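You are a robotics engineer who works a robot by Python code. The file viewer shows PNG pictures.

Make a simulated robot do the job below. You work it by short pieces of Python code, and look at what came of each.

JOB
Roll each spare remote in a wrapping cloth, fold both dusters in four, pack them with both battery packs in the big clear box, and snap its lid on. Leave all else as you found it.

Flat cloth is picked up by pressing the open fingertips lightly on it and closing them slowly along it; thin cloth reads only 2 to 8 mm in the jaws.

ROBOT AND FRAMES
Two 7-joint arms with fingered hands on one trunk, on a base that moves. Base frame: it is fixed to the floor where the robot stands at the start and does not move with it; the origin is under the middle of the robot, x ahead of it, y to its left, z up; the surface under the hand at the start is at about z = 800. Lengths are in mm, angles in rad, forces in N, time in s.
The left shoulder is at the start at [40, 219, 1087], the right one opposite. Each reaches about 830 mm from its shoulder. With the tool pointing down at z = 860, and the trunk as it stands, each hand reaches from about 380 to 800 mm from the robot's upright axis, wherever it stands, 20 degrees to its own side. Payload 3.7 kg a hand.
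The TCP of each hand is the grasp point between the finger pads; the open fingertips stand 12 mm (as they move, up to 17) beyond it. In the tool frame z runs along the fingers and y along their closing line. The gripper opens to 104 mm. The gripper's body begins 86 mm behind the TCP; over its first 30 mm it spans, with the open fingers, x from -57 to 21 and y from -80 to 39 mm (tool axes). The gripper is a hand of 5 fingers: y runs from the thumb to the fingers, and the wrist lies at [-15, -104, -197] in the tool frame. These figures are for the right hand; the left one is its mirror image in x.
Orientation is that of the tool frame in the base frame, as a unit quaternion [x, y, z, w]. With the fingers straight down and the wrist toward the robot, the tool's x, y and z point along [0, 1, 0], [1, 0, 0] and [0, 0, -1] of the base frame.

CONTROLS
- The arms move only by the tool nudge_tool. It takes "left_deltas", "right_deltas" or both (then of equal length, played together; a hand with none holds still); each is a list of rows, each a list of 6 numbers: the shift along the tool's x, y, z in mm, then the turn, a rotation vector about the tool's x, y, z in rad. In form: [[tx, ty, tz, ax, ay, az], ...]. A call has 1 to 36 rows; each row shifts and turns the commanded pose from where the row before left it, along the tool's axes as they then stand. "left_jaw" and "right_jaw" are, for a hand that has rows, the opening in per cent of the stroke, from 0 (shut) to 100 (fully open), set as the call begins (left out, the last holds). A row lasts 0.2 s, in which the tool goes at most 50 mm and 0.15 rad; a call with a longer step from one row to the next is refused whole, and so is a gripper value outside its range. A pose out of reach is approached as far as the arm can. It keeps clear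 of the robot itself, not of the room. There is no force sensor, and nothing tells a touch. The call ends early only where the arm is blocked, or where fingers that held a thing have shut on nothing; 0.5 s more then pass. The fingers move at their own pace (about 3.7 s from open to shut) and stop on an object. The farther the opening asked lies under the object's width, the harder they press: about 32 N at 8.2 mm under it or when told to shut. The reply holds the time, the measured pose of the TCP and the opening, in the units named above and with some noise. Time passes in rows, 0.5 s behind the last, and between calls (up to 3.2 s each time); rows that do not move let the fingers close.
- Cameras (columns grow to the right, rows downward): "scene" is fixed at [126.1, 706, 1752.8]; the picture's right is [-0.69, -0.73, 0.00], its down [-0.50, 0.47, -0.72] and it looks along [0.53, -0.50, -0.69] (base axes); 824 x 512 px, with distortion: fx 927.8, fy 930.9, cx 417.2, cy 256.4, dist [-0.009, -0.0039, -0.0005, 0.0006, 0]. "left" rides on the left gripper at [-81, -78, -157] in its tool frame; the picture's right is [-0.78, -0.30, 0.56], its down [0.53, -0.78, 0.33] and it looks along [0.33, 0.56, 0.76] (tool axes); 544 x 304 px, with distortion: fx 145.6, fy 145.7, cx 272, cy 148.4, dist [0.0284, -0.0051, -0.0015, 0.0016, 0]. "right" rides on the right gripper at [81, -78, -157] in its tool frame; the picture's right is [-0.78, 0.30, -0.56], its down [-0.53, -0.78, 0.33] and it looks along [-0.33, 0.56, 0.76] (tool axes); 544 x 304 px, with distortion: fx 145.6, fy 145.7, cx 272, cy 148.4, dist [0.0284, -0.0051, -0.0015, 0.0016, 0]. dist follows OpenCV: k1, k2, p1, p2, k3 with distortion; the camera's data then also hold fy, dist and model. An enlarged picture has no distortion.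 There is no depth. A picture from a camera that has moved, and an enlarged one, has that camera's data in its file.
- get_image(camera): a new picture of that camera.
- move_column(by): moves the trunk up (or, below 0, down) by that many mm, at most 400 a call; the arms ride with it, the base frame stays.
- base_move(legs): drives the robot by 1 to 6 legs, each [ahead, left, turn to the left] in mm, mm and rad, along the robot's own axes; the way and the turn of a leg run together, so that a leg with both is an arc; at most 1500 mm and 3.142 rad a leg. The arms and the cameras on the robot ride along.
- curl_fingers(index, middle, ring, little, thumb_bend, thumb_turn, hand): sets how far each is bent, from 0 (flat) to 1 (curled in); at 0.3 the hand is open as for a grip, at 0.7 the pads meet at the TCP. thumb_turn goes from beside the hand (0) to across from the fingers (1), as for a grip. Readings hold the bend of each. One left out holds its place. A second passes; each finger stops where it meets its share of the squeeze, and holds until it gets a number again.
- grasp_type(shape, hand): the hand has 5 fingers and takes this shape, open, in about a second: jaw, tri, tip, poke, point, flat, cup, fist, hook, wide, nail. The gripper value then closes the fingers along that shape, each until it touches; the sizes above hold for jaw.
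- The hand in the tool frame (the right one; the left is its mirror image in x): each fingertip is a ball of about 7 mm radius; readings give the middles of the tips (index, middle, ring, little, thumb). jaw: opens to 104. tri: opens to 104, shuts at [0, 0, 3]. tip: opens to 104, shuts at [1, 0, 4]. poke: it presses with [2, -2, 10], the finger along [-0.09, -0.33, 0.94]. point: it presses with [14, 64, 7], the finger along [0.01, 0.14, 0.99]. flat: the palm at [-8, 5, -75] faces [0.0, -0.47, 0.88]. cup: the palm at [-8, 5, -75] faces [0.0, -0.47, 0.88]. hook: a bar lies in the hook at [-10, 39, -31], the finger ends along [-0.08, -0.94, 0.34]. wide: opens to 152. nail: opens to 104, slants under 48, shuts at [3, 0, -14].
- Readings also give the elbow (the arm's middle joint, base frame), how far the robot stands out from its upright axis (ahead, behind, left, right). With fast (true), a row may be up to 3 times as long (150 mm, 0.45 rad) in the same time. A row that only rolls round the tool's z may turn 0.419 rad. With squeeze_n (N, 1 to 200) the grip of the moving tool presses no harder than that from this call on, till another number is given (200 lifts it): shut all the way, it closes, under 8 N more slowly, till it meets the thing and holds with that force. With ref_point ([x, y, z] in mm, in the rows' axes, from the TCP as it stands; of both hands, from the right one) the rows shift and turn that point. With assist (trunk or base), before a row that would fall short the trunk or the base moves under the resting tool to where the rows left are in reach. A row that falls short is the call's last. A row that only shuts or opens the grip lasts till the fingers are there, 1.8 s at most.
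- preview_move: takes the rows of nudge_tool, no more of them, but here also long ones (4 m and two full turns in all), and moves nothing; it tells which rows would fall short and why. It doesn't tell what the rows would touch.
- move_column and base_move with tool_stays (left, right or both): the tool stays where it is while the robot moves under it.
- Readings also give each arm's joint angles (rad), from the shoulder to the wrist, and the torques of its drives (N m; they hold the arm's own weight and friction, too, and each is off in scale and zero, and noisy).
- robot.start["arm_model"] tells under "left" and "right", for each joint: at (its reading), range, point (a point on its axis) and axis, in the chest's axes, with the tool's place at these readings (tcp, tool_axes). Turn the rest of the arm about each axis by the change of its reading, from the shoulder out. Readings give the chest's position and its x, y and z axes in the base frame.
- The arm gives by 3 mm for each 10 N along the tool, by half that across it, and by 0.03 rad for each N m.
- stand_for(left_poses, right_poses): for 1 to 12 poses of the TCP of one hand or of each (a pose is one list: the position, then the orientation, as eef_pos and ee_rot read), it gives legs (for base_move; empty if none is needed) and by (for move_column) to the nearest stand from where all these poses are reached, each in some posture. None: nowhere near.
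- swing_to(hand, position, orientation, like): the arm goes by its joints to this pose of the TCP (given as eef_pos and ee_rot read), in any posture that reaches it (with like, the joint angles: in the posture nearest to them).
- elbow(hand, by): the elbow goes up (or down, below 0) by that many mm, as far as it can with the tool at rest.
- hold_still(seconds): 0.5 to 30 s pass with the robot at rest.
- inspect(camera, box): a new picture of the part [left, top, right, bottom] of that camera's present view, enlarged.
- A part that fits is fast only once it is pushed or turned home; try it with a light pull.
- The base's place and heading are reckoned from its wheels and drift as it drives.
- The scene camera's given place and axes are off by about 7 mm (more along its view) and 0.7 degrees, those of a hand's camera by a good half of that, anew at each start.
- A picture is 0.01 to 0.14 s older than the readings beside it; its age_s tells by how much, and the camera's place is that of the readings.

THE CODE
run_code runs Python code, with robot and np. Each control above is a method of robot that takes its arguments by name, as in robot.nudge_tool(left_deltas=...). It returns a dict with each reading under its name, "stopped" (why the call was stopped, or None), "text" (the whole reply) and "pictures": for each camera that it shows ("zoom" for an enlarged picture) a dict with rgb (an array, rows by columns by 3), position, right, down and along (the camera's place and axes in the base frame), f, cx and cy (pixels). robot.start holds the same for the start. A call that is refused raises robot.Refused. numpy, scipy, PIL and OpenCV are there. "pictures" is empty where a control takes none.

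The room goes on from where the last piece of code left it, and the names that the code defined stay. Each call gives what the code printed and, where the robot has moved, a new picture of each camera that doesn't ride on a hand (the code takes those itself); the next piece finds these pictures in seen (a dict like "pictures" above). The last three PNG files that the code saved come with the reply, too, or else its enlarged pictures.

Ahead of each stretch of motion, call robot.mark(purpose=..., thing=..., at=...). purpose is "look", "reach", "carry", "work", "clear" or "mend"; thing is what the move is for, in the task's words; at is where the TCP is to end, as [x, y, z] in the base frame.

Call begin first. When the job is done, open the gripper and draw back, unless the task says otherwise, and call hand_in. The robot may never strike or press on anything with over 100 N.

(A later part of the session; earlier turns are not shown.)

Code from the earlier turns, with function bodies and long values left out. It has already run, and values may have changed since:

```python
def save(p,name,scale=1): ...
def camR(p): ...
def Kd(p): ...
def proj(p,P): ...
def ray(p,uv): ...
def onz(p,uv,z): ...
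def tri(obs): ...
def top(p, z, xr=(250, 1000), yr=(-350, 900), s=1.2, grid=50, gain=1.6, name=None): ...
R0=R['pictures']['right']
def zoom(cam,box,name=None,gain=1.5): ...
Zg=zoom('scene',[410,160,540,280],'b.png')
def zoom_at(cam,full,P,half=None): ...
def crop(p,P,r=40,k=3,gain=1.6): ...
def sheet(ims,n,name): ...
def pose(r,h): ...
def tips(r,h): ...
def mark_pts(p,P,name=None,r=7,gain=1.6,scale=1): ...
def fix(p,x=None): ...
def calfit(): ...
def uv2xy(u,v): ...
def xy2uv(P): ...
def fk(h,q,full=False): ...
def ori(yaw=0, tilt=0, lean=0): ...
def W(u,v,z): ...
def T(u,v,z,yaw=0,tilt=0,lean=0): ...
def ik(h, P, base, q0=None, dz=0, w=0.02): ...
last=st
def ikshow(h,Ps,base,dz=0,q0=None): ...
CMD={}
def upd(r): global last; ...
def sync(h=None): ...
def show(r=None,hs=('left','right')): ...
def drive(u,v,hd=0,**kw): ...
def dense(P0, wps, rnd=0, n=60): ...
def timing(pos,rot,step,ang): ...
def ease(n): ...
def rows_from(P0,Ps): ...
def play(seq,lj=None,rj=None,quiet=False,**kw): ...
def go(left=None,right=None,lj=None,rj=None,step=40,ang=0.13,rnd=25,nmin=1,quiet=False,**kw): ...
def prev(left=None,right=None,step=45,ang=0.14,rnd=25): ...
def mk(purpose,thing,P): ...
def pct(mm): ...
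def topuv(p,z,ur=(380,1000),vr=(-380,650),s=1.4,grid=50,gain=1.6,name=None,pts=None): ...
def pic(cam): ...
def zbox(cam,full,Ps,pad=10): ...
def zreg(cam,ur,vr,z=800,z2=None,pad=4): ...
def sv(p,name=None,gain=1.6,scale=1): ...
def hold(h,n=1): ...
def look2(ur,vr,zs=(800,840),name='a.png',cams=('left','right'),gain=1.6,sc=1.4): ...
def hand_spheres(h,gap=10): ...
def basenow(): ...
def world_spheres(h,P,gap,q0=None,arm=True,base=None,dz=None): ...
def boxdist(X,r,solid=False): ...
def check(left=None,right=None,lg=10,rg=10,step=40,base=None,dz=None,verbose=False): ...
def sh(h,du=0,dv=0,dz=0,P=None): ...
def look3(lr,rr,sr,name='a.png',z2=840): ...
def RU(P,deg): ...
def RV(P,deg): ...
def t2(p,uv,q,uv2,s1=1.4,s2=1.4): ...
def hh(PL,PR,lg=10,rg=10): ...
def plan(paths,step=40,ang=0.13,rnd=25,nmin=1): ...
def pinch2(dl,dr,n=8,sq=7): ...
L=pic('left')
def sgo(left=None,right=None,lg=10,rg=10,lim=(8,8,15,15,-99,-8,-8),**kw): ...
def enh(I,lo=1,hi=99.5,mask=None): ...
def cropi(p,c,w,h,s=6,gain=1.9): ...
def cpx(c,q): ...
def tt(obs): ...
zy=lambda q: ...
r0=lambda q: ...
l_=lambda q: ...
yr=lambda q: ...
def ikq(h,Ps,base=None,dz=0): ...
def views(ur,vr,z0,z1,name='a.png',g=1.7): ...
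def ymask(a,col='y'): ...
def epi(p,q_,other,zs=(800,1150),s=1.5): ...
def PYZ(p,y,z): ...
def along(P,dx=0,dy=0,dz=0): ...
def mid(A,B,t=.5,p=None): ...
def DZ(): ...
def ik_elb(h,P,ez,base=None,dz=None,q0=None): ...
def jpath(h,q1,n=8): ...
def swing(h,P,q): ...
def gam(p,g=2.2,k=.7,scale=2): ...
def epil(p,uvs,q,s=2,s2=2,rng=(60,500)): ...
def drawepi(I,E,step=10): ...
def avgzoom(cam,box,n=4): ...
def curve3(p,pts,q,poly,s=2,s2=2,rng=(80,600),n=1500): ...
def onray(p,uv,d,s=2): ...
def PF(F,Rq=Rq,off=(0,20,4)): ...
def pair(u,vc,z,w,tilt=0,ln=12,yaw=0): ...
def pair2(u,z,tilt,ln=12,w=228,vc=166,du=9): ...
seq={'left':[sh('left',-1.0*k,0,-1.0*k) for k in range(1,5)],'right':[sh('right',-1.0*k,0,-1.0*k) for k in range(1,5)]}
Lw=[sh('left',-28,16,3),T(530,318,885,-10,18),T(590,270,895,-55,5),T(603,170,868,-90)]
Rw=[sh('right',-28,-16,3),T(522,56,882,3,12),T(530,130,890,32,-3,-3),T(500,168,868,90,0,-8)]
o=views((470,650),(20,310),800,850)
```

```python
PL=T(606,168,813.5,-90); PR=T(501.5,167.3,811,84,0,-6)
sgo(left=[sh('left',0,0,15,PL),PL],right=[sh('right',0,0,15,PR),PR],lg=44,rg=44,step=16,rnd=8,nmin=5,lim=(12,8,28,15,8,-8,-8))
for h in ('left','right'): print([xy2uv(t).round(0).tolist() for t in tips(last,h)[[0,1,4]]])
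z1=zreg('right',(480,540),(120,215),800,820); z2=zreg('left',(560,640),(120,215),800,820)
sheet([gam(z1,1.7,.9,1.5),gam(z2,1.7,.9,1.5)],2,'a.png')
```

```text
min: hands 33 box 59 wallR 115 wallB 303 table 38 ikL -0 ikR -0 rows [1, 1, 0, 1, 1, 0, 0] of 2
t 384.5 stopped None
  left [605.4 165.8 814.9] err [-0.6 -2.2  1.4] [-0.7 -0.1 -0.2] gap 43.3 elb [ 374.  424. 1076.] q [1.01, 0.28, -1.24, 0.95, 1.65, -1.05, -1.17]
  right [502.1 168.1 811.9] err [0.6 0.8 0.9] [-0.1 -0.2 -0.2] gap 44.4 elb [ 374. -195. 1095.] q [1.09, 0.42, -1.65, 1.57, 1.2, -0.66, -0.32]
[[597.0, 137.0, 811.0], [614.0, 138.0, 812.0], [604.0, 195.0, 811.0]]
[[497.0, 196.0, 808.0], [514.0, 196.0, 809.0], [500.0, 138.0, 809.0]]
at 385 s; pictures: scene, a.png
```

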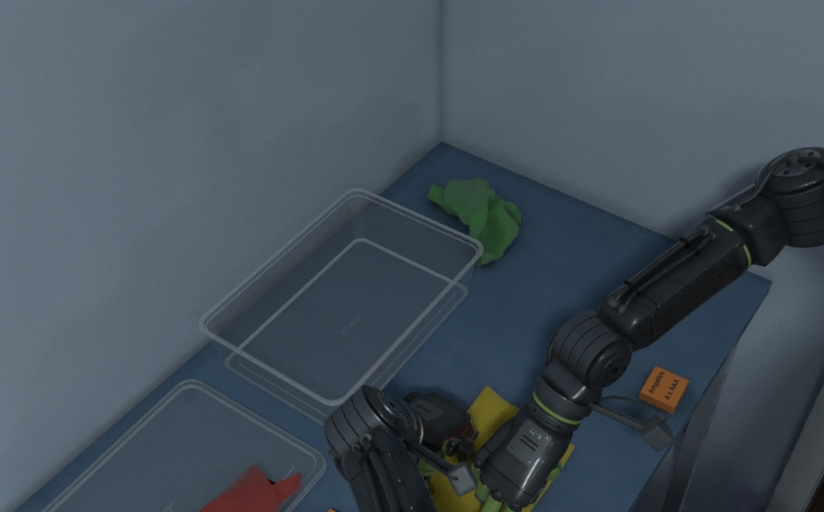

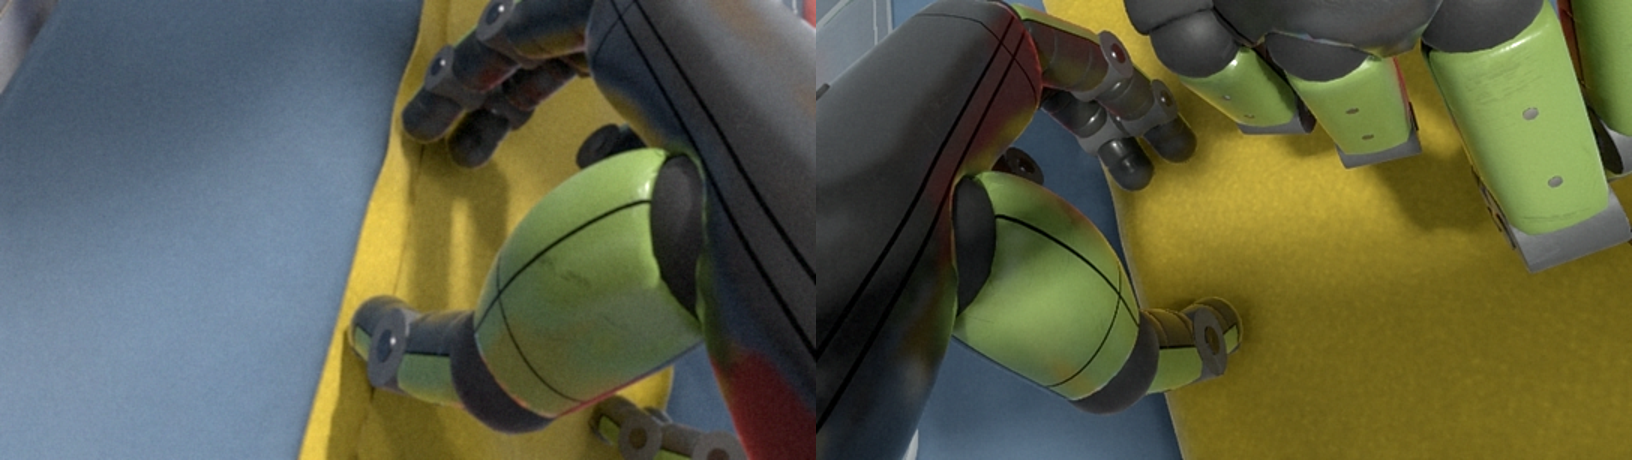

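```python
play({'left':[sh('left',0,1,-1.2)],'right':[sh('right',0,0,-.5)]},quiet=True)
pinch2((0,0,0),(0,0,0),n=7,sq=7)
z1=zreg('right',(480,600),(60,275),800,830); z2=zreg('left',(490,640),(60,275),800,830)
sheet([gam(z1,1.7,.9,1.5),gam(z2,1.7,.9,1.5)],2,'a.png')
```

```text
t 388.8 stopped None
  left [605.6 166.7 814.8] err [-0.4 -2.3  2.5] [-0.5 -0.  -0.2] gap 0.0 elb [ 375.  423. 1076.] q [1.01, 0.28, -1.24, 0.94, 1.65, -1.05, -1.17]
  right [503.2 168.9 813.2] err [1.7 1.6 2.7] [-0.3 -0.4 -0.3] gap 0.0 elb [ 375. -195. 1095.] q [1.09, 0.42, -1.65, 1.57, 1.2, -0.66, -0.32]
left sep [14.1 13.8] [[-8.4, 1.0, 3.1], [9.3, 0.7, 3.4], [-0.2, -13.1, 3.1]]
right sep [10.5 13.8] [[10.4, 1.8, 4.1], [-8.5, 5.1, 5.3], [-0.6, -8.7, 4.9]]
at 389 s; pictures: scene, a.png
```

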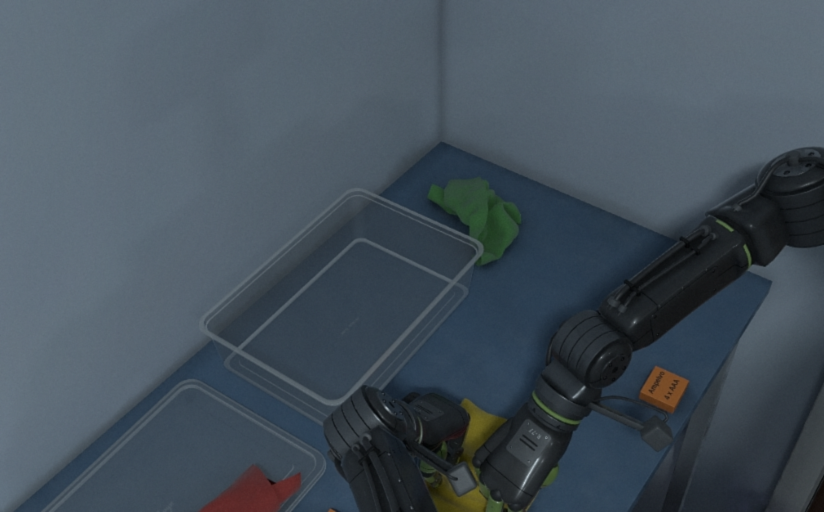

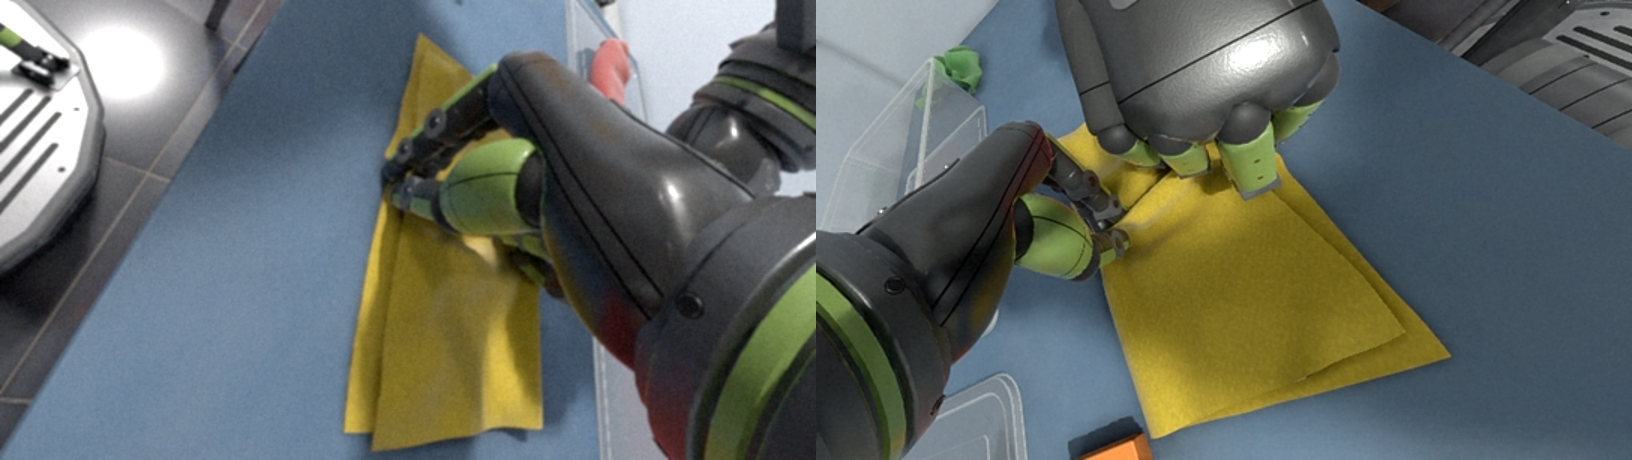

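```python
z3=zreg('right',(485,530),(145,195),800,830)
sheet([topuv(z2,805,(460,680),(0,330),s=2.2,grid=20),topuv(z1,804,(460,680),(0,330),s=2.2,grid=20),gam(z3,2,.8,1.4)],2,'a.png')
```

```text
at 389 s; pictures: a.png
```

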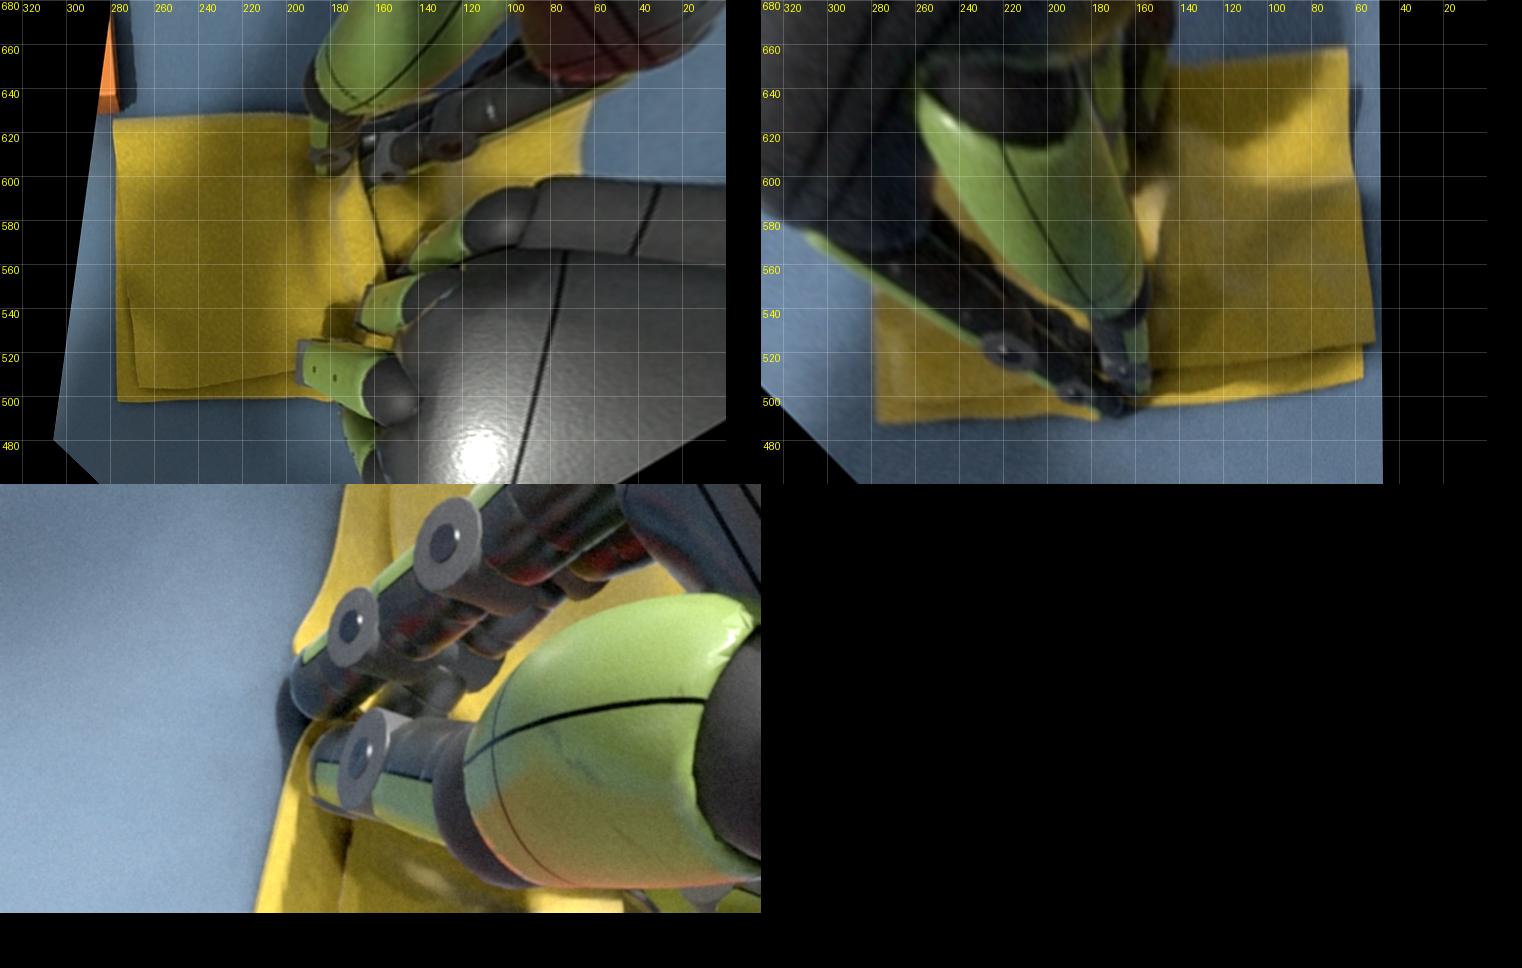

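```python
Lw=[sh('left',0,-3,55),sh('left',-35,-35,132)]; Rw=[sh('right',0,-3,55),sh('right',-35,-35,133)]
mk('work','yellow duster, second fold',Lw[-1])
sgo(left=Lw,right=Rw,step=16,rnd=20,lim=(12,8,28,15,8,-8,-8))
o=views((440,620),(70,200),800,950)
for h in ('left','right'): print(np.array(last[h+'_fingertips'])[[0,1,4]].tolist())
```

```text
min: hands 32 box 62 wallR 62 wallB 303 table 56 ikL -0 ikR -0 rows [4, 0, 4, 0, 0, 2, 2] of 5
t 391.6 stopped None
  left [570.7 132.5 945.1] err [-0.3 -1.5  0.8] [-0.5 -0.  -0.3] gap 0.0 elb [ 389.  458. 1127.] q [1.18, 0.39, -1.26, 1.38, 1.61, -1.14, -0.73]
  right [466.7 132.5 942.4] err [ 0.2  0.2 -1.1] [ 0.2  0.  -0.3] gap 0.0 elb [ 371. -253. 1160.] q [1.29, 0.62, -1.55, 1.99, 1.27, -0.88, -0.12]
[[-9.8, 1.0, 3.6], [9.3, 0.7, 3.4], [-0.7, -13.2, 3.2]]
[[9.2, 2.1, 3.9], [-9.1, 6.1, 6.1], [-0.9, -8.9, 3.1]]
at 393 s; pictures: scene, a.png
```

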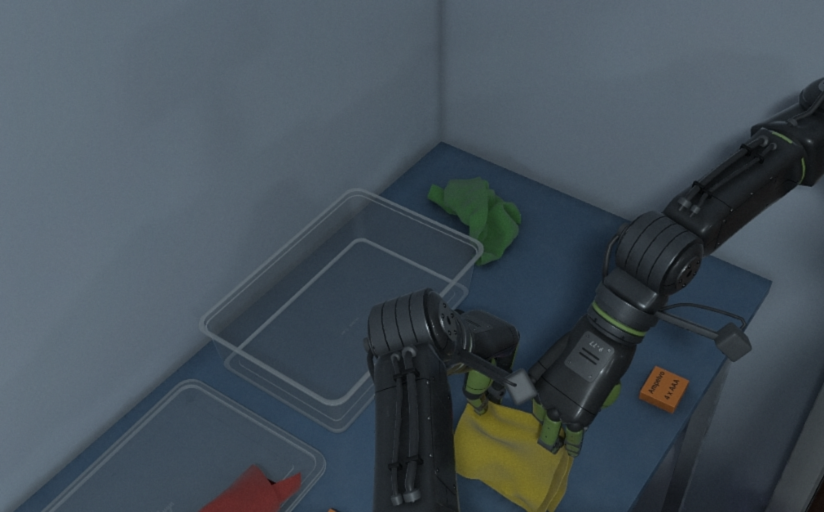

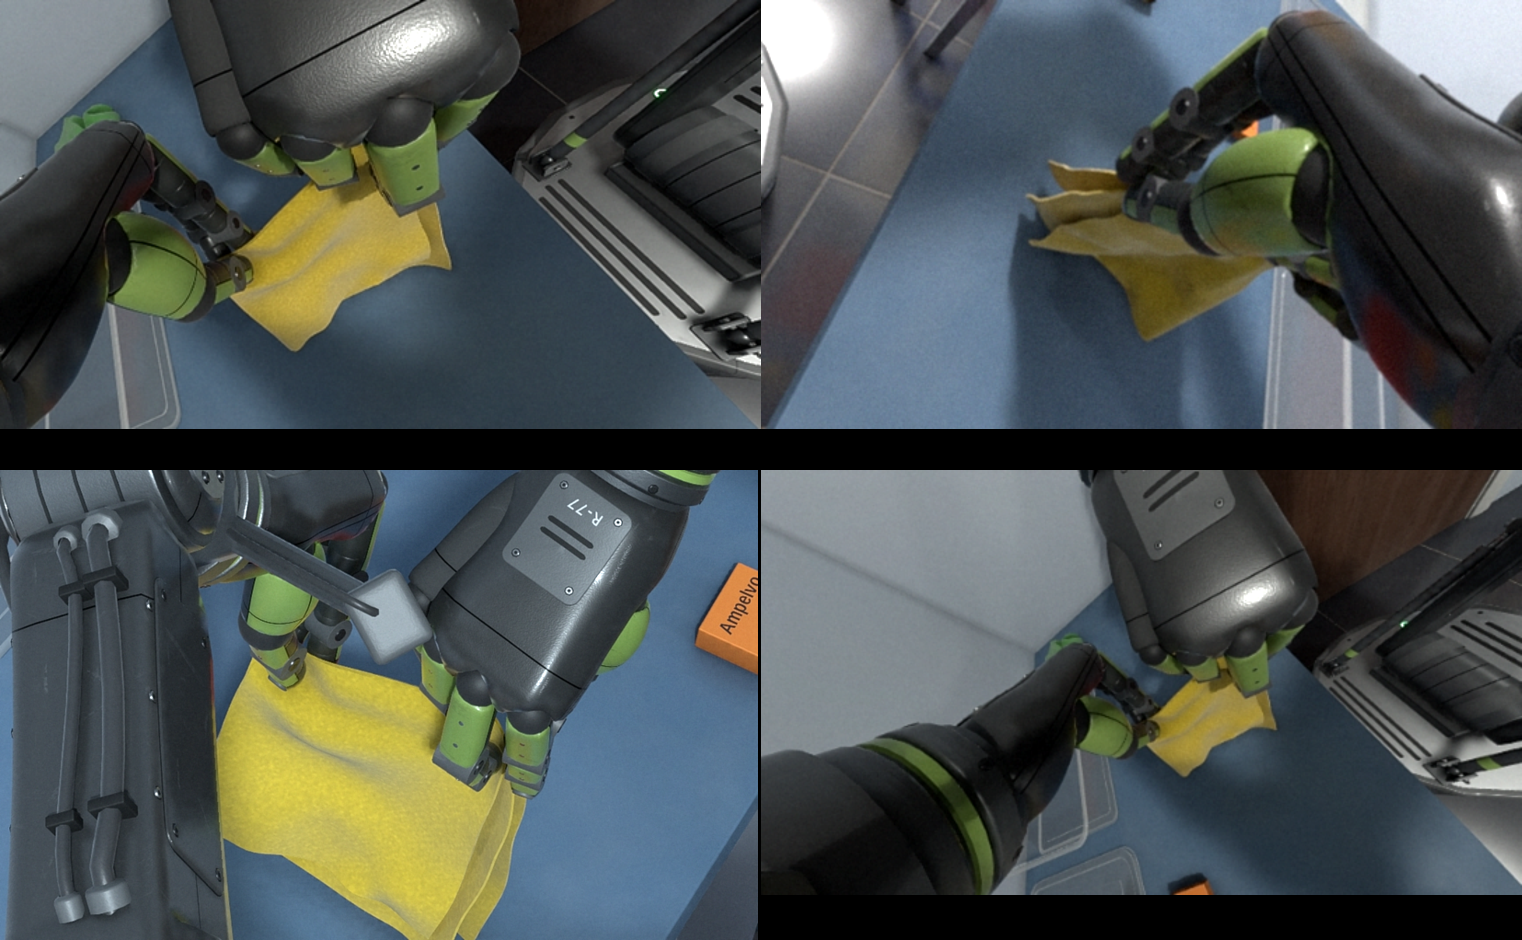

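```python
print(t2(o['l'],(451,268),o['r'],(1048-761,162)))
def lay2(v,z,tl,tr,uL=571,uR=466.5): return T(uL,v+1,z+1,-90,tl),T(uR,v,z,87,tr,-6)
P2=[lay2(148,922,0,0),lay2(228,893,4,-2),lay2(300,824,20,-12)]
prev([p[0] for p in P2],[p[1] for p in P2])
sgo(left=[p[0] for p in P2],right=[p[1] for p in P2],step=20,rnd=12,lim=(12,8,28,15,8,-8,-8))
o=views((440,620),(160,340),800,850)
sheet([topuv(o['l'],808,(420,640),(140,380),s=2.4,grid=20),topuv(o['r'],808,(420,640),(140,380),s=2.4,grid=20)],2,'b.png')
```

```text
(array([478., 168., 808.]), np.float64(2.2))
7 rows: every row is in reach
left fingertips at the last pose, as now bent (base frame): [[502.0, 390.0, 822.0], [519.0, 394.0, 822.0], [530.0, 425.0, 884.0], [542.0, 430.0, 888.0], [507.0, 405.0, 818.0]]
right fingertips at the last pose, as now bent (base frame): [[400.0, 376.0, 817.0], [417.0, 381.0, 816.0], [424.0, 388.0, 890.0], [436.0, 390.0, 895.0], [411.0, 368.0, 820.0]]
min: hands 31 box 100 wallR 74 wallB 338 table 40 ikL -0 ikR -0 rows [6, 3, 0, 0, 6, 4, 5] of 7
t 396.4 stopped None
  left [570.1 299.8 824.4] err [-0.9 -1.2 -0.6] [-0.6  0.   0.1] gap 0.0 elb [ 308.  527. 1059.] q [0.81, 0.63, -1.0, 1.02, 2.08, -1.2, -1.65]
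  right [466.6 300.2 821.8] err [ 0.1  0.2 -2.2] [ 0.2 -0.3  0. ] gap 0.0 elb [ 393.  -43. 1096.] q [1.12, -0.07, -1.66, 1.29, 1.09, -0.96, -0.12]
at 396 s; pictures: scene, a.png, b.png
```

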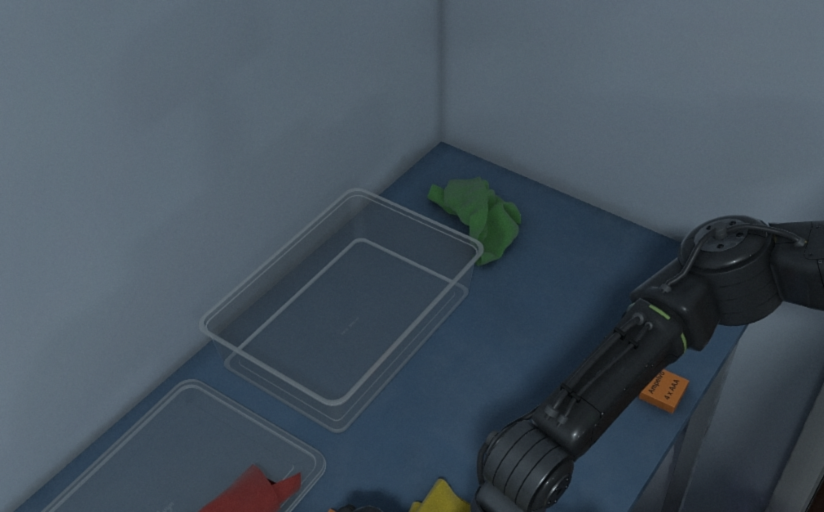

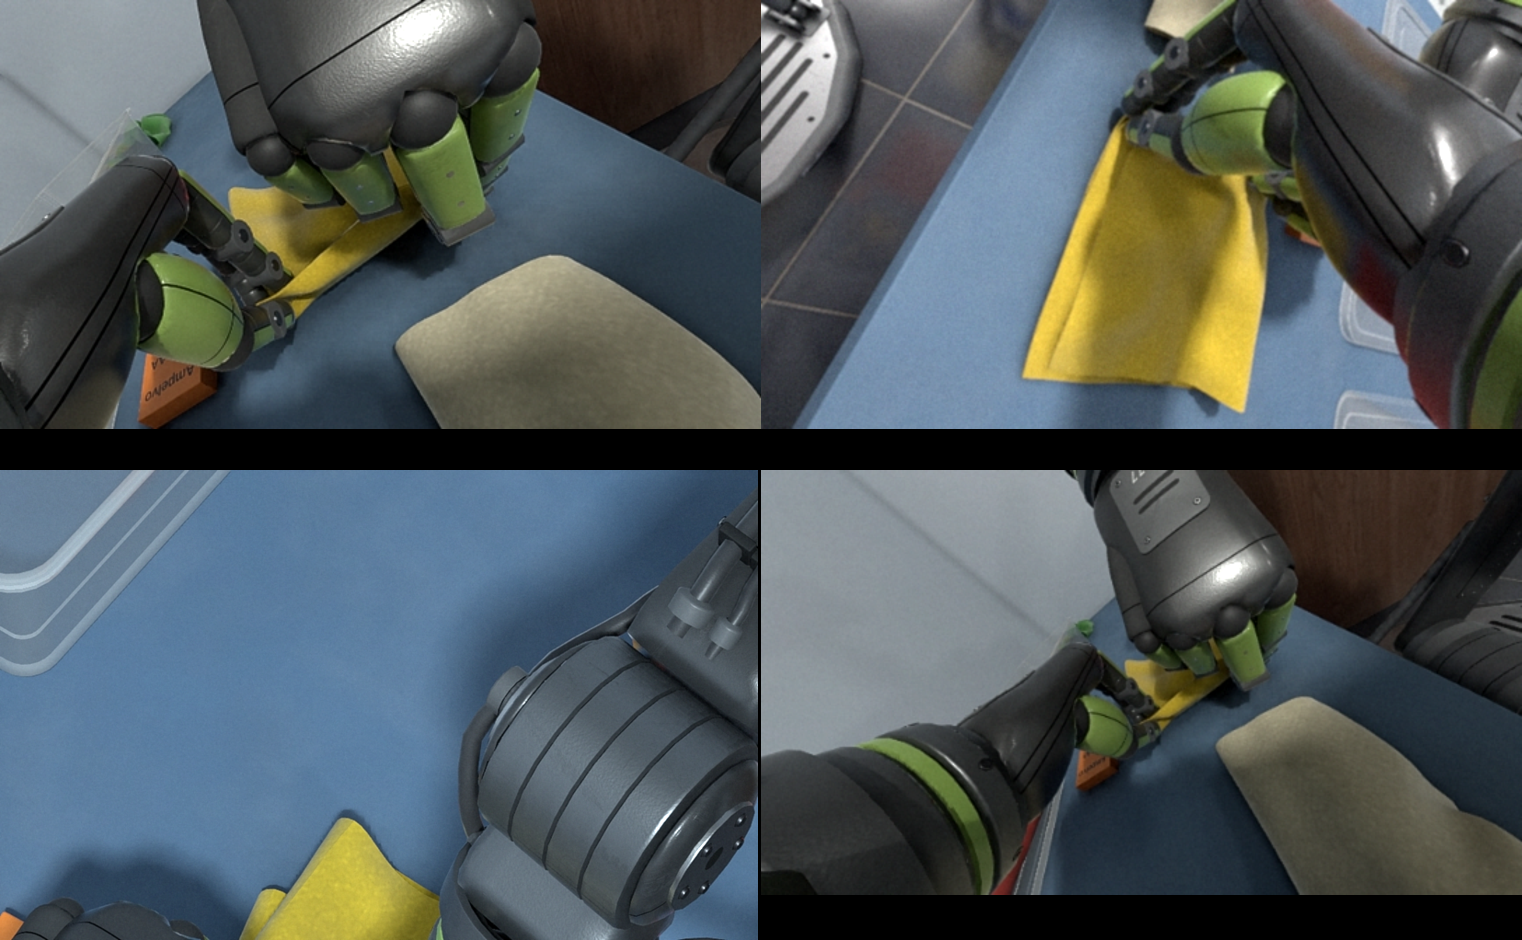

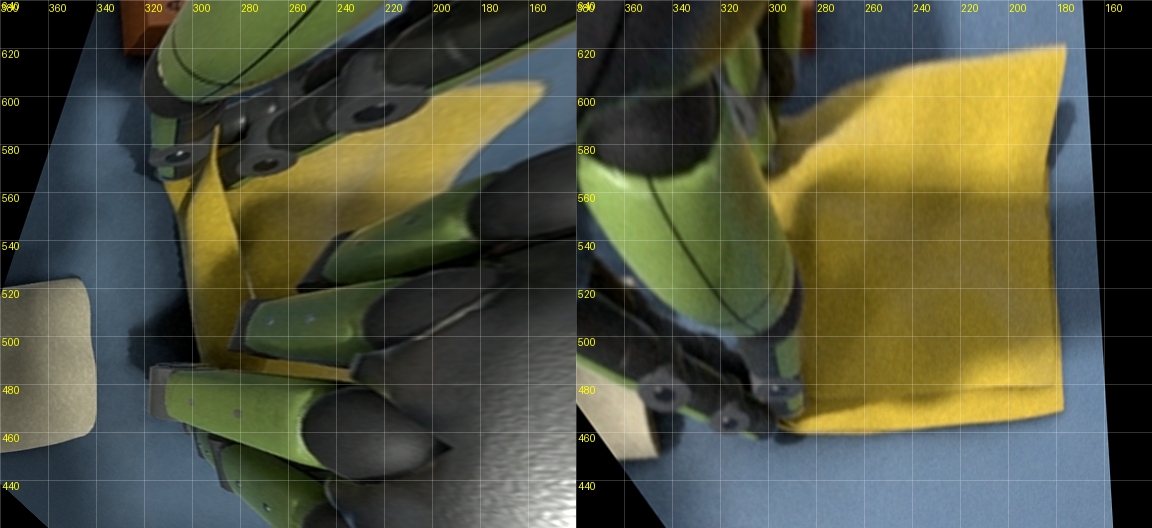

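```python
P2=[lay2(235,905,6,-3),lay2(140,968,0,0),lay2(100,962,0,0)]
mk('mend','yellow duster, tucked end',P2[-1][0])
sgo(left=[p[0] for p in P2],right=[p[1] for p in P2],step=24,rnd=18,lim=(12,8,25,15,8,-8,-8))
o=views((440,620),(30,170),800,960)
for h in ('left','right'): print(np.array(last[h+'_fingertips'])[[0,1,4]].tolist())
```

```text
min: hands 31 box 103 wallR 37 wallB 338 table 57 ikL -0 ikR -0 rows [0, 2, 7, 4, 0, 1, 1] of 8
t 400.1 stopped None
  left [571.3 100.3 963.5] err [ 0.3 -0.7  0.5] [-0.4  0.1 -0.1] gap 0.0 elb [ 401.  436. 1141.] q [1.25, 0.32, -1.29, 1.35, 1.62, -1.13, -0.67]
  right [467.  100.6 960.3] err [ 0.5  0.6 -1.7] [ 0.3 -0.1 -0. ] gap 0.0 elb [ 351. -277. 1156.] q [1.24, 0.72, -1.44, 2.02, 1.38, -0.96, -0.29]
[[-9.8, 1.0, 3.6], [9.4, 1.1, 4.1], [-0.7, -13.2, 3.2]]
[[9.2, 2.1, 3.9], [-9.1, 6.1, 6.1], [0.0, -8.0, 3.9]]
at 401 s; pictures: scene, a.png
```

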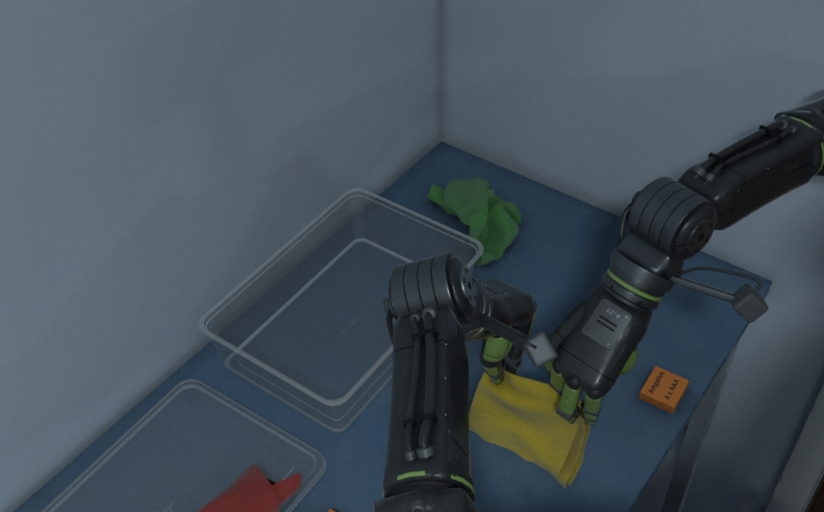

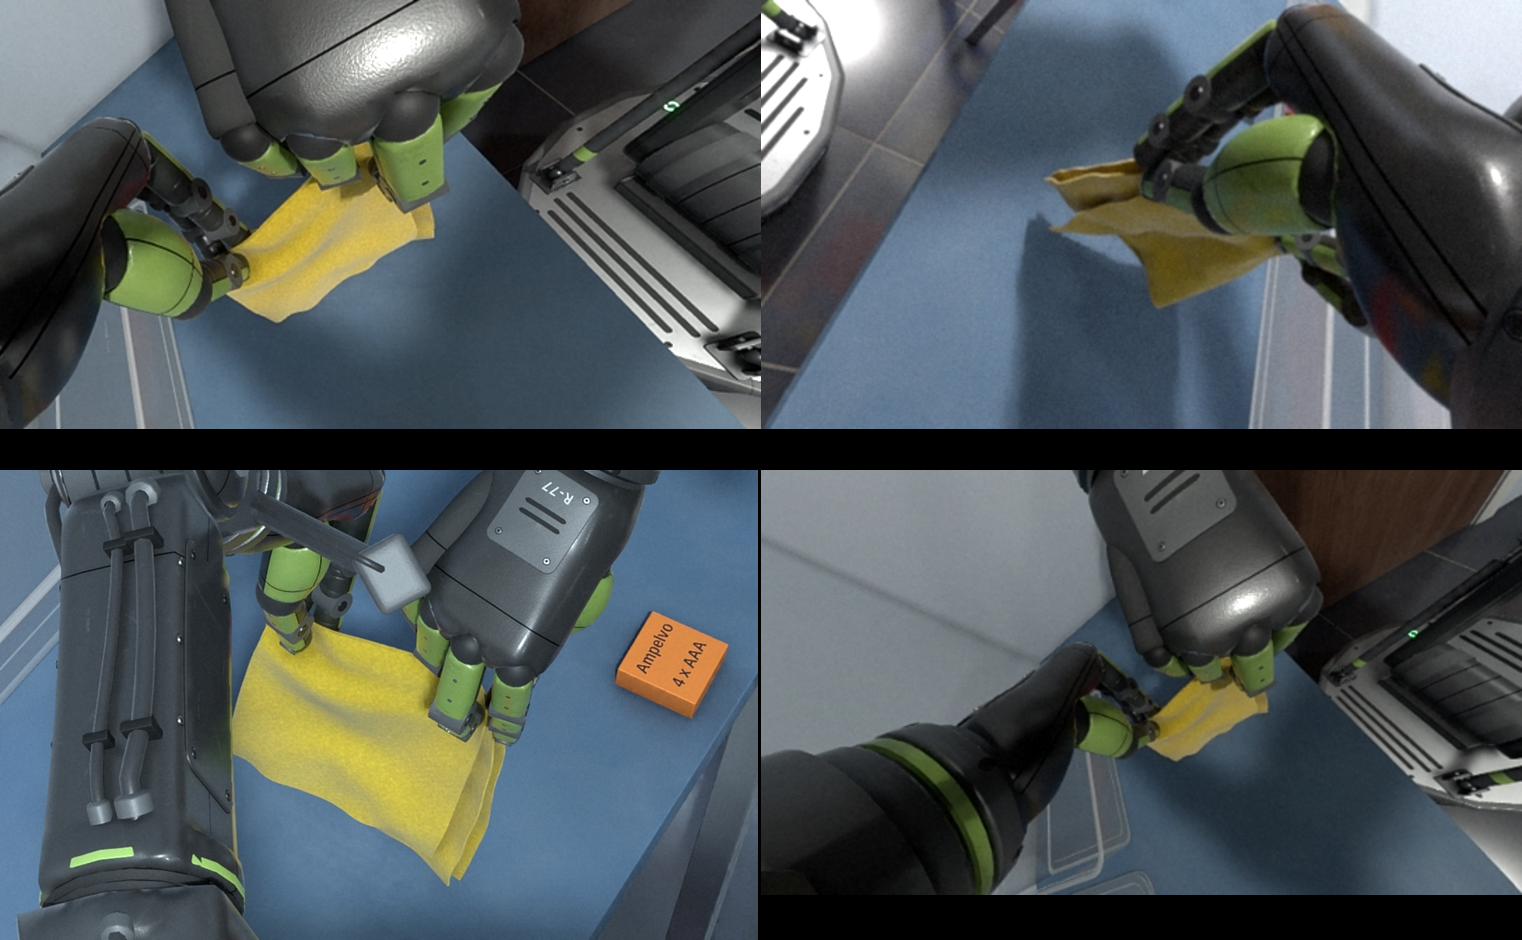

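```python
print('near inner',t2(o['l'],(434,238),o['s'],(449,884-470),1.4,.92),t2(o['l'],(434,238),o['r'],(1045-761,179)))
print('near outer',t2(o['l'],(416,239),o['s'],(442,864-470),1.4,.92))
E=curve3(o['l'],[(385,254),(345,280),(310,312),(280,321)],o['s'],np.array([(442,864),(400,838),(345,810),(290,787),(260,762),(232,750)])-[0,470],1.4,.92)
```

```text
near inner (array([474., 112., 823.]), np.float64(3.8)) (array([476., 113., 809.]), np.float64(1.7))
near outer (array([484., 107., 827.]), np.float64(5.4))
(385, 254) [511. 114. 843.] res 0.2 [381. 358.]
(345, 280) [545. 118. 844.] res 0.1 [320. 329.]
(310, 312) [572. 132. 869.] res 0.2 [263. 294.]
(280, 321) [598. 128. 861.] res 10.9 [232. 280.]
at 401 s; pictures: none, as the robot has not moved
```

```python
def lay3(v,zl,zr,tl=0,tr=0,uL=571,uR=466.5): return T(uL,v+1,zl,-90,tl),T(uR,v,zr,87,tr,-6)
P2=[lay3(108,926,941),lay3(222,893,905,4,-2)]
mk('work','yellow duster, second fold',W(466,305,824))
sgo(left=[p[0] for p in P2],right=[p[1] for p in P2],step=20,rnd=10,lim=(12,8,25,15,8,-8,-8))
o=views((440,620),(110,260),800,910)
```

```text
min: hands 31 box 101 wallR 40 wallB 338 table 118 ikL -0 ikR -0 rows [4, 4, 0, 0, 4, 3, 2] of 5
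t 403.9 stopped None
  left [571.1 221.4 893.8] err [ 0.1 -1.6  0.8] [-0.6  0.1  0. ] gap 0.0 elb [ 348.  516. 1104.] q [1.04, 0.59, -1.21, 1.37, 1.74, -1.09, -1.03]
  right [466.9 222.6 902.8] err [ 0.4  0.6 -2.2] [ 0.2 -0.2 -0.1] gap 0.0 elb [ 396. -163. 1117.] q [1.18, 0.31, -1.53, 1.76, 1.13, -0.94, -0.1]
at 404 s; pictures: scene, a.png
```

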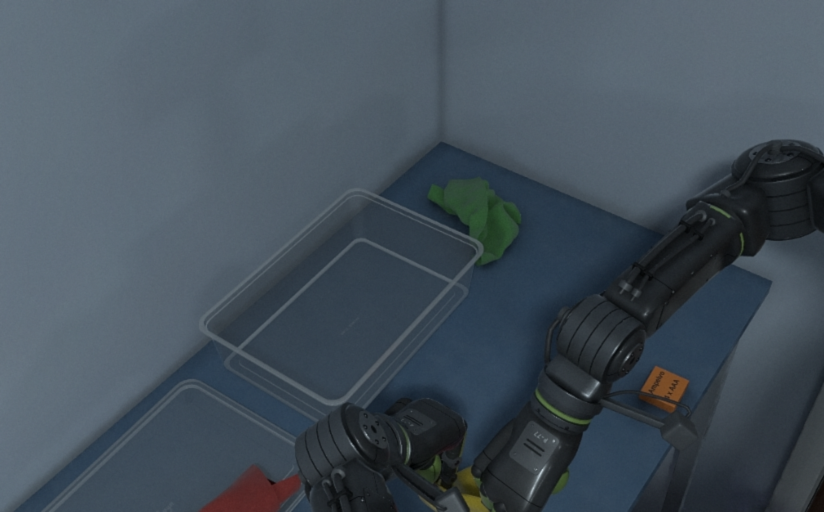

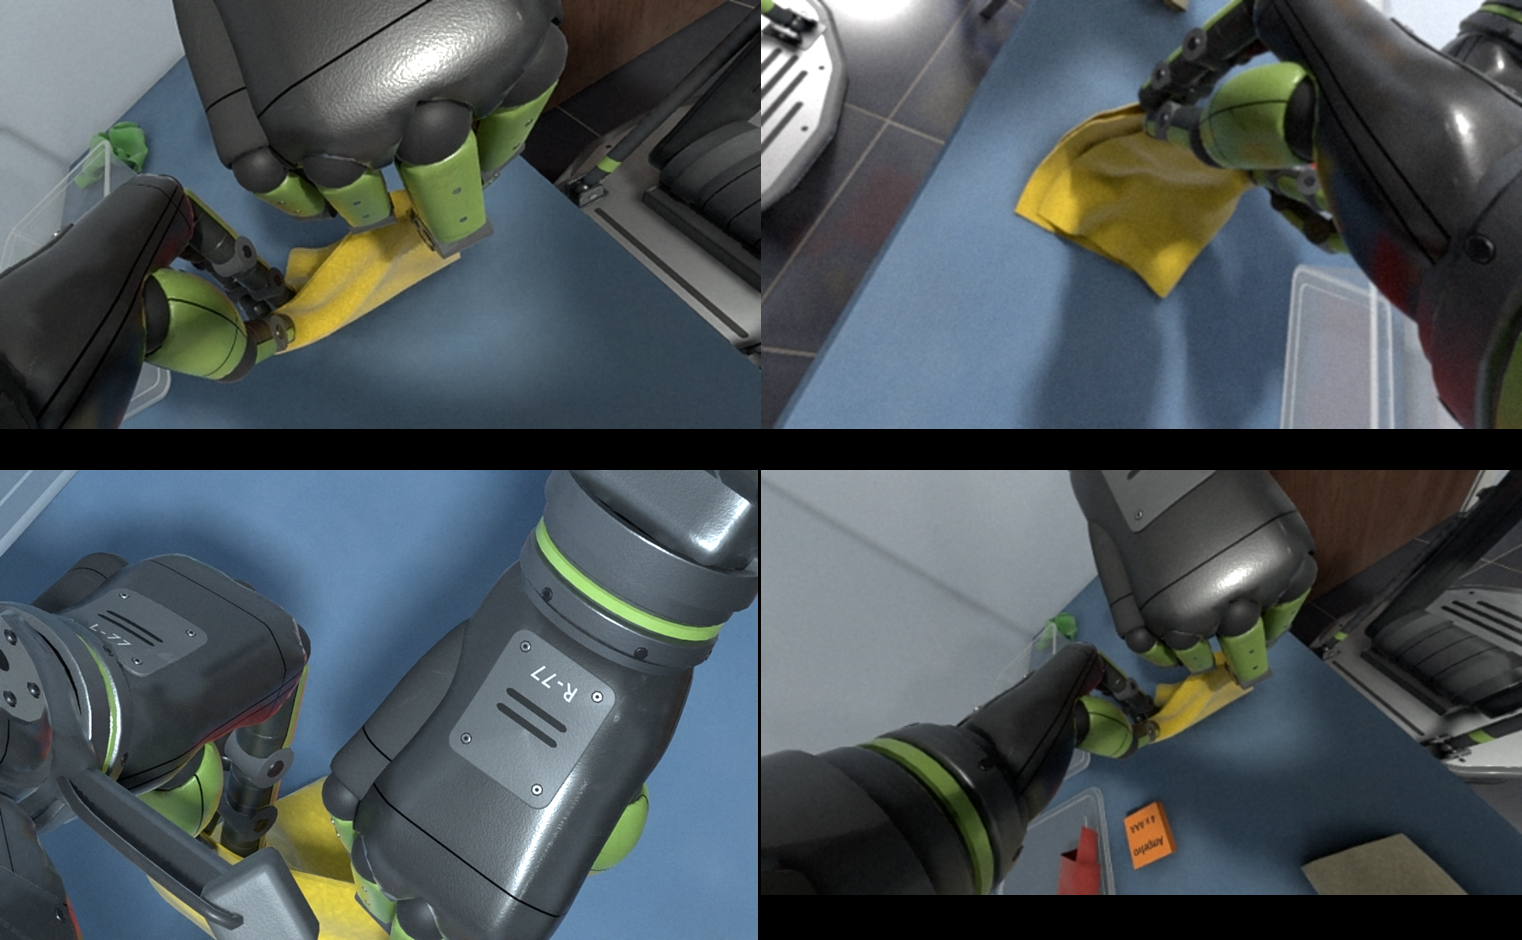

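```python
P2=[lay3(303,824,825,20,-12)]
sgo(left=[p[0] for p in P2],right=[p[1] for p in P2],step=20,rnd=10,lim=(12,8,25,15,8,-8,-8))
o=views((440,620),(160,340),800,850)
```

```text
min: hands 30 box 99 wallR 173 wallB 338 table 39 ikL -0 ikR -0 rows [2, 0, 0, 1, 3, 2, 2] of 4
t 406.1 stopped None
  left [570.2 302.2 823.9] err [-0.8 -1.8 -0.1] [-0.4 -0.  -0. ] gap 0.0 elb [ 309.  528. 1060.] q [0.82, 0.63, -1.02, 1.02, 2.09, -1.2, -1.65]
  right [467.  303.1 822.6] err [ 0.5  0.1 -2.4] [ 0.1 -0.2 -0.2] gap 0.0 elb [ 391.  -40. 1091.] q [1.1, -0.07, -1.63, 1.28, 1.08, -0.98, -0.14]
at 406 s; pictures: scene, a.png
```

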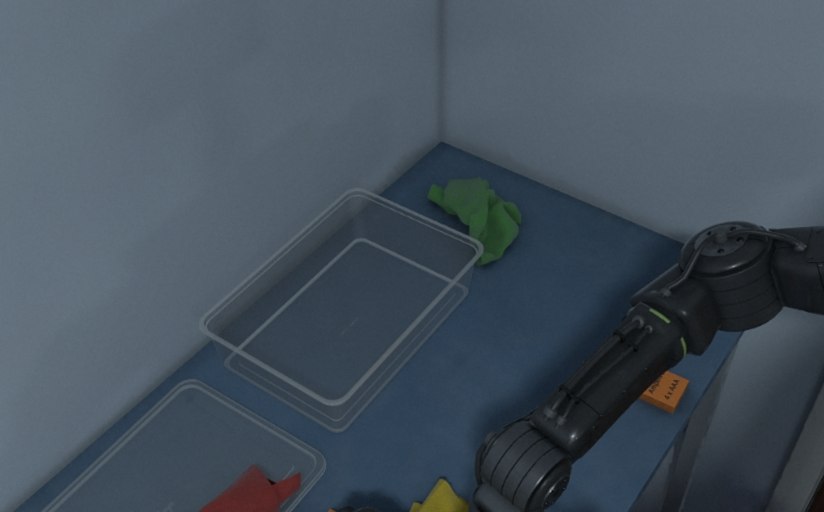

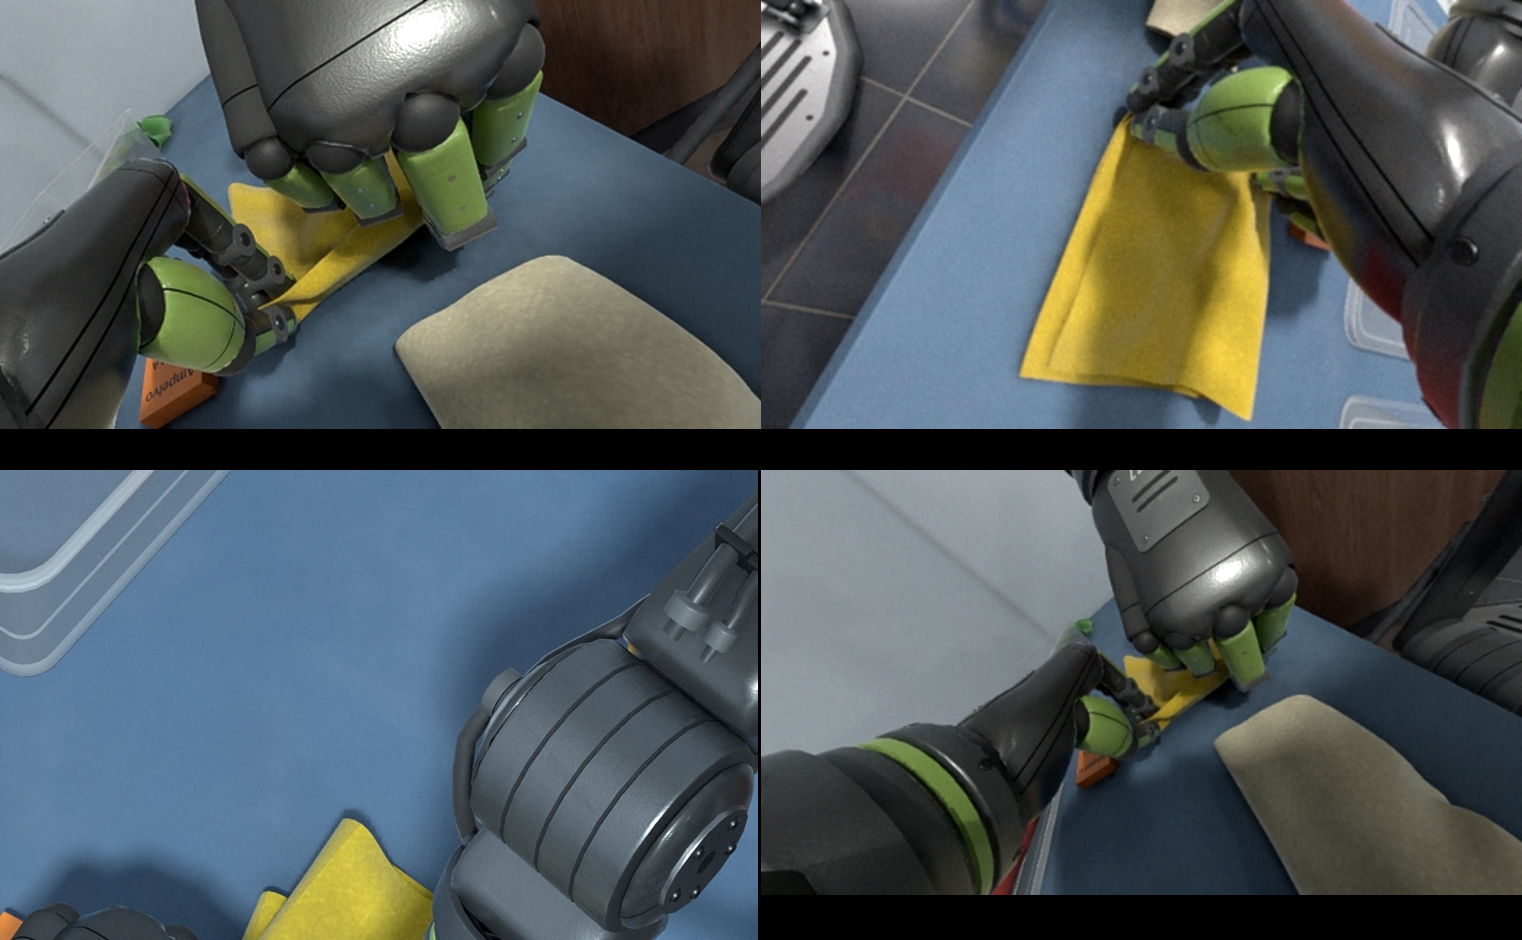

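```python
print('top corner',t2(o['s'],(352,820-470),o['r'],(1250-761,419),.92,1.4),t2(o['s'],(348,819-470),o['l'],(232,184),.92,1.4))
print('lower',[xy2uv(onz(o['s'],np.array([(268,891-470)])/.92,z)[0]).round(0).tolist() for z in (803,810,816)])
Zs=fix(zoom('scene',[385,460,505,512])); z1=zreg('right',(460,620),(160,230),800,825)
sheet([gam(Zs,1.7,.9,1.4),gam(z1,1.7,.9,2)],1,'a.png')
```

```text
top corner (array([587., 189., 834.]), np.float64(0.3)) (array([588., 187., 828.]), np.float64(2.2))
lower [[606.0, 217.0, 803.0], [603.0, 220.0, 810.0], [601.0, 223.0, 816.0]]
at 406 s; pictures: a.png
```

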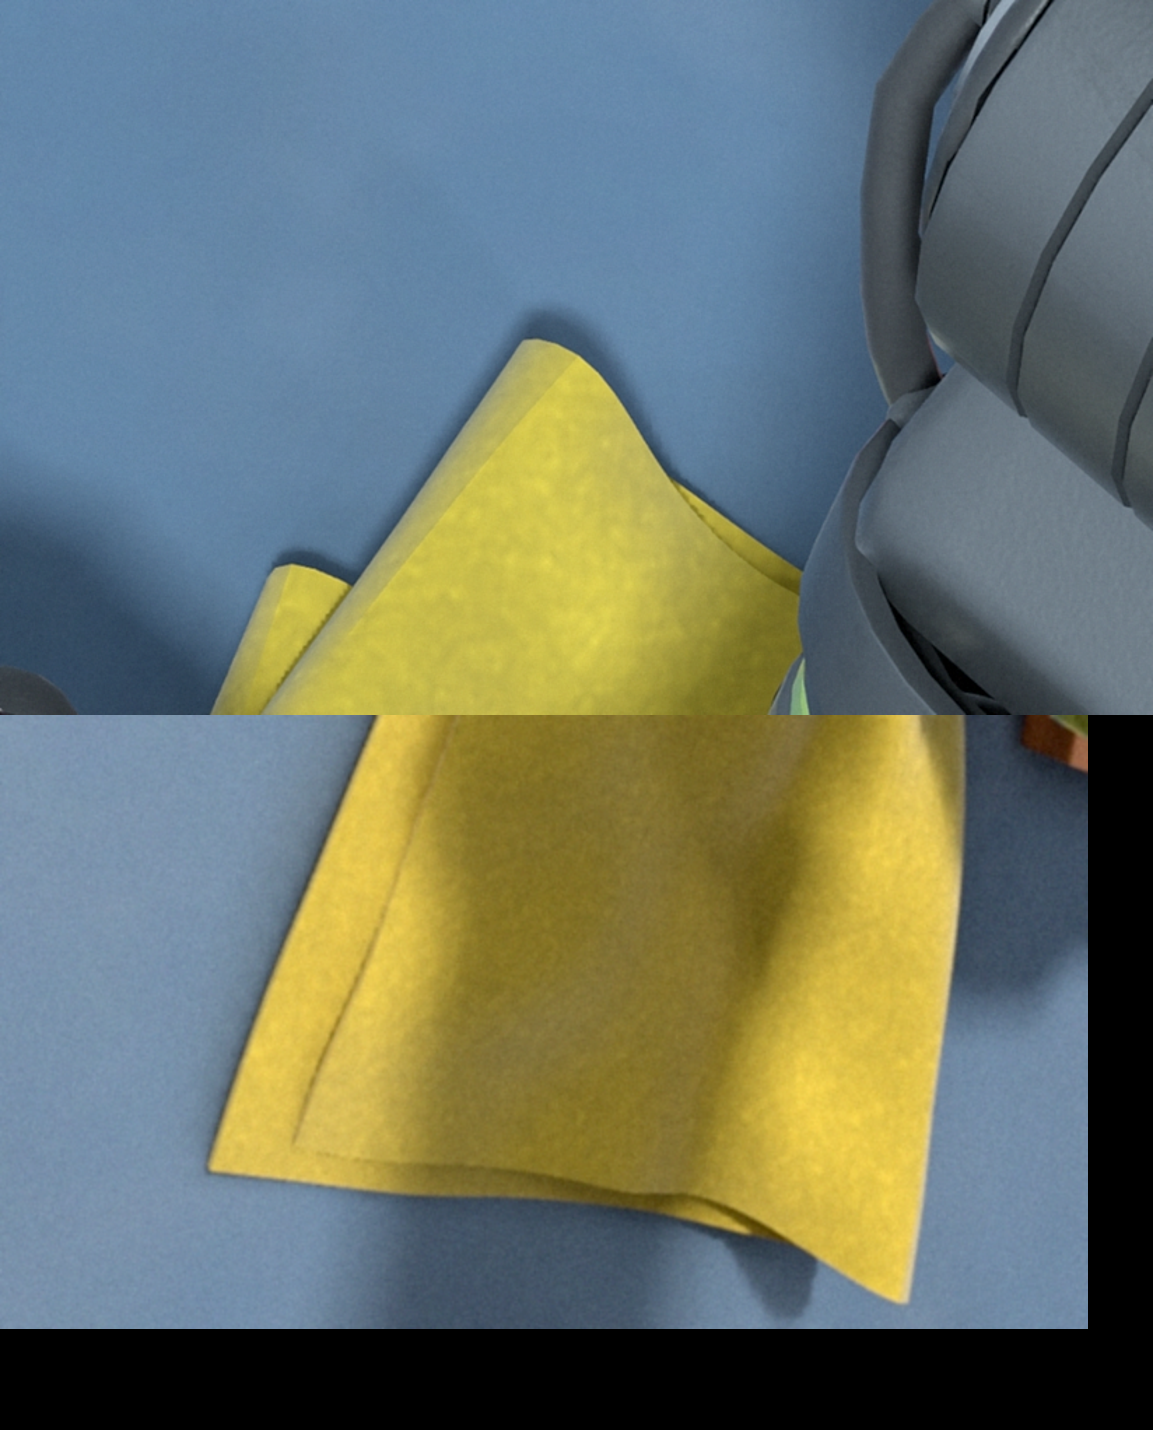

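```python
print({k:v for k,v in last.items() if k not in('pictures','text') and not k.startswith(('left','right'))})
Zgf=fix(Zg); Gc=np.array([W(835,-230,820)])
Gl=zreg('left',(740,940),(-320,-130),800,860)
I1,c1=cropi(R0,proj(R0,Gc)[0],80,70,9); I2,c2_=cropi(L,proj(L,Gc)[0],80,70,9)
sheet([I1,I2,gam(Gl,1.8,.9,1.3),topuv(Zgf,820,(720,960),(-350,-100),s=2.6,grid=20)],2,'a.png')
```

```text
{'stopped': None, 'time_s': 406.1, 'trunk travel left (down, up)': [-471.0, 0.0], 'robot x, y, heading': [43.7, 140.4, 0.175], 'stands out': [560.0, 290.0, 470.0, 270.0], 'chest position': [48.1, 146.7, 1233.6], 'chest axes': [[0.9839, 0.179, -0.0027], [-0.179, 0.9839, -0.0017], [0.0023, 0.0022, 1.0]]}
at 406 s; pictures: a.png
```

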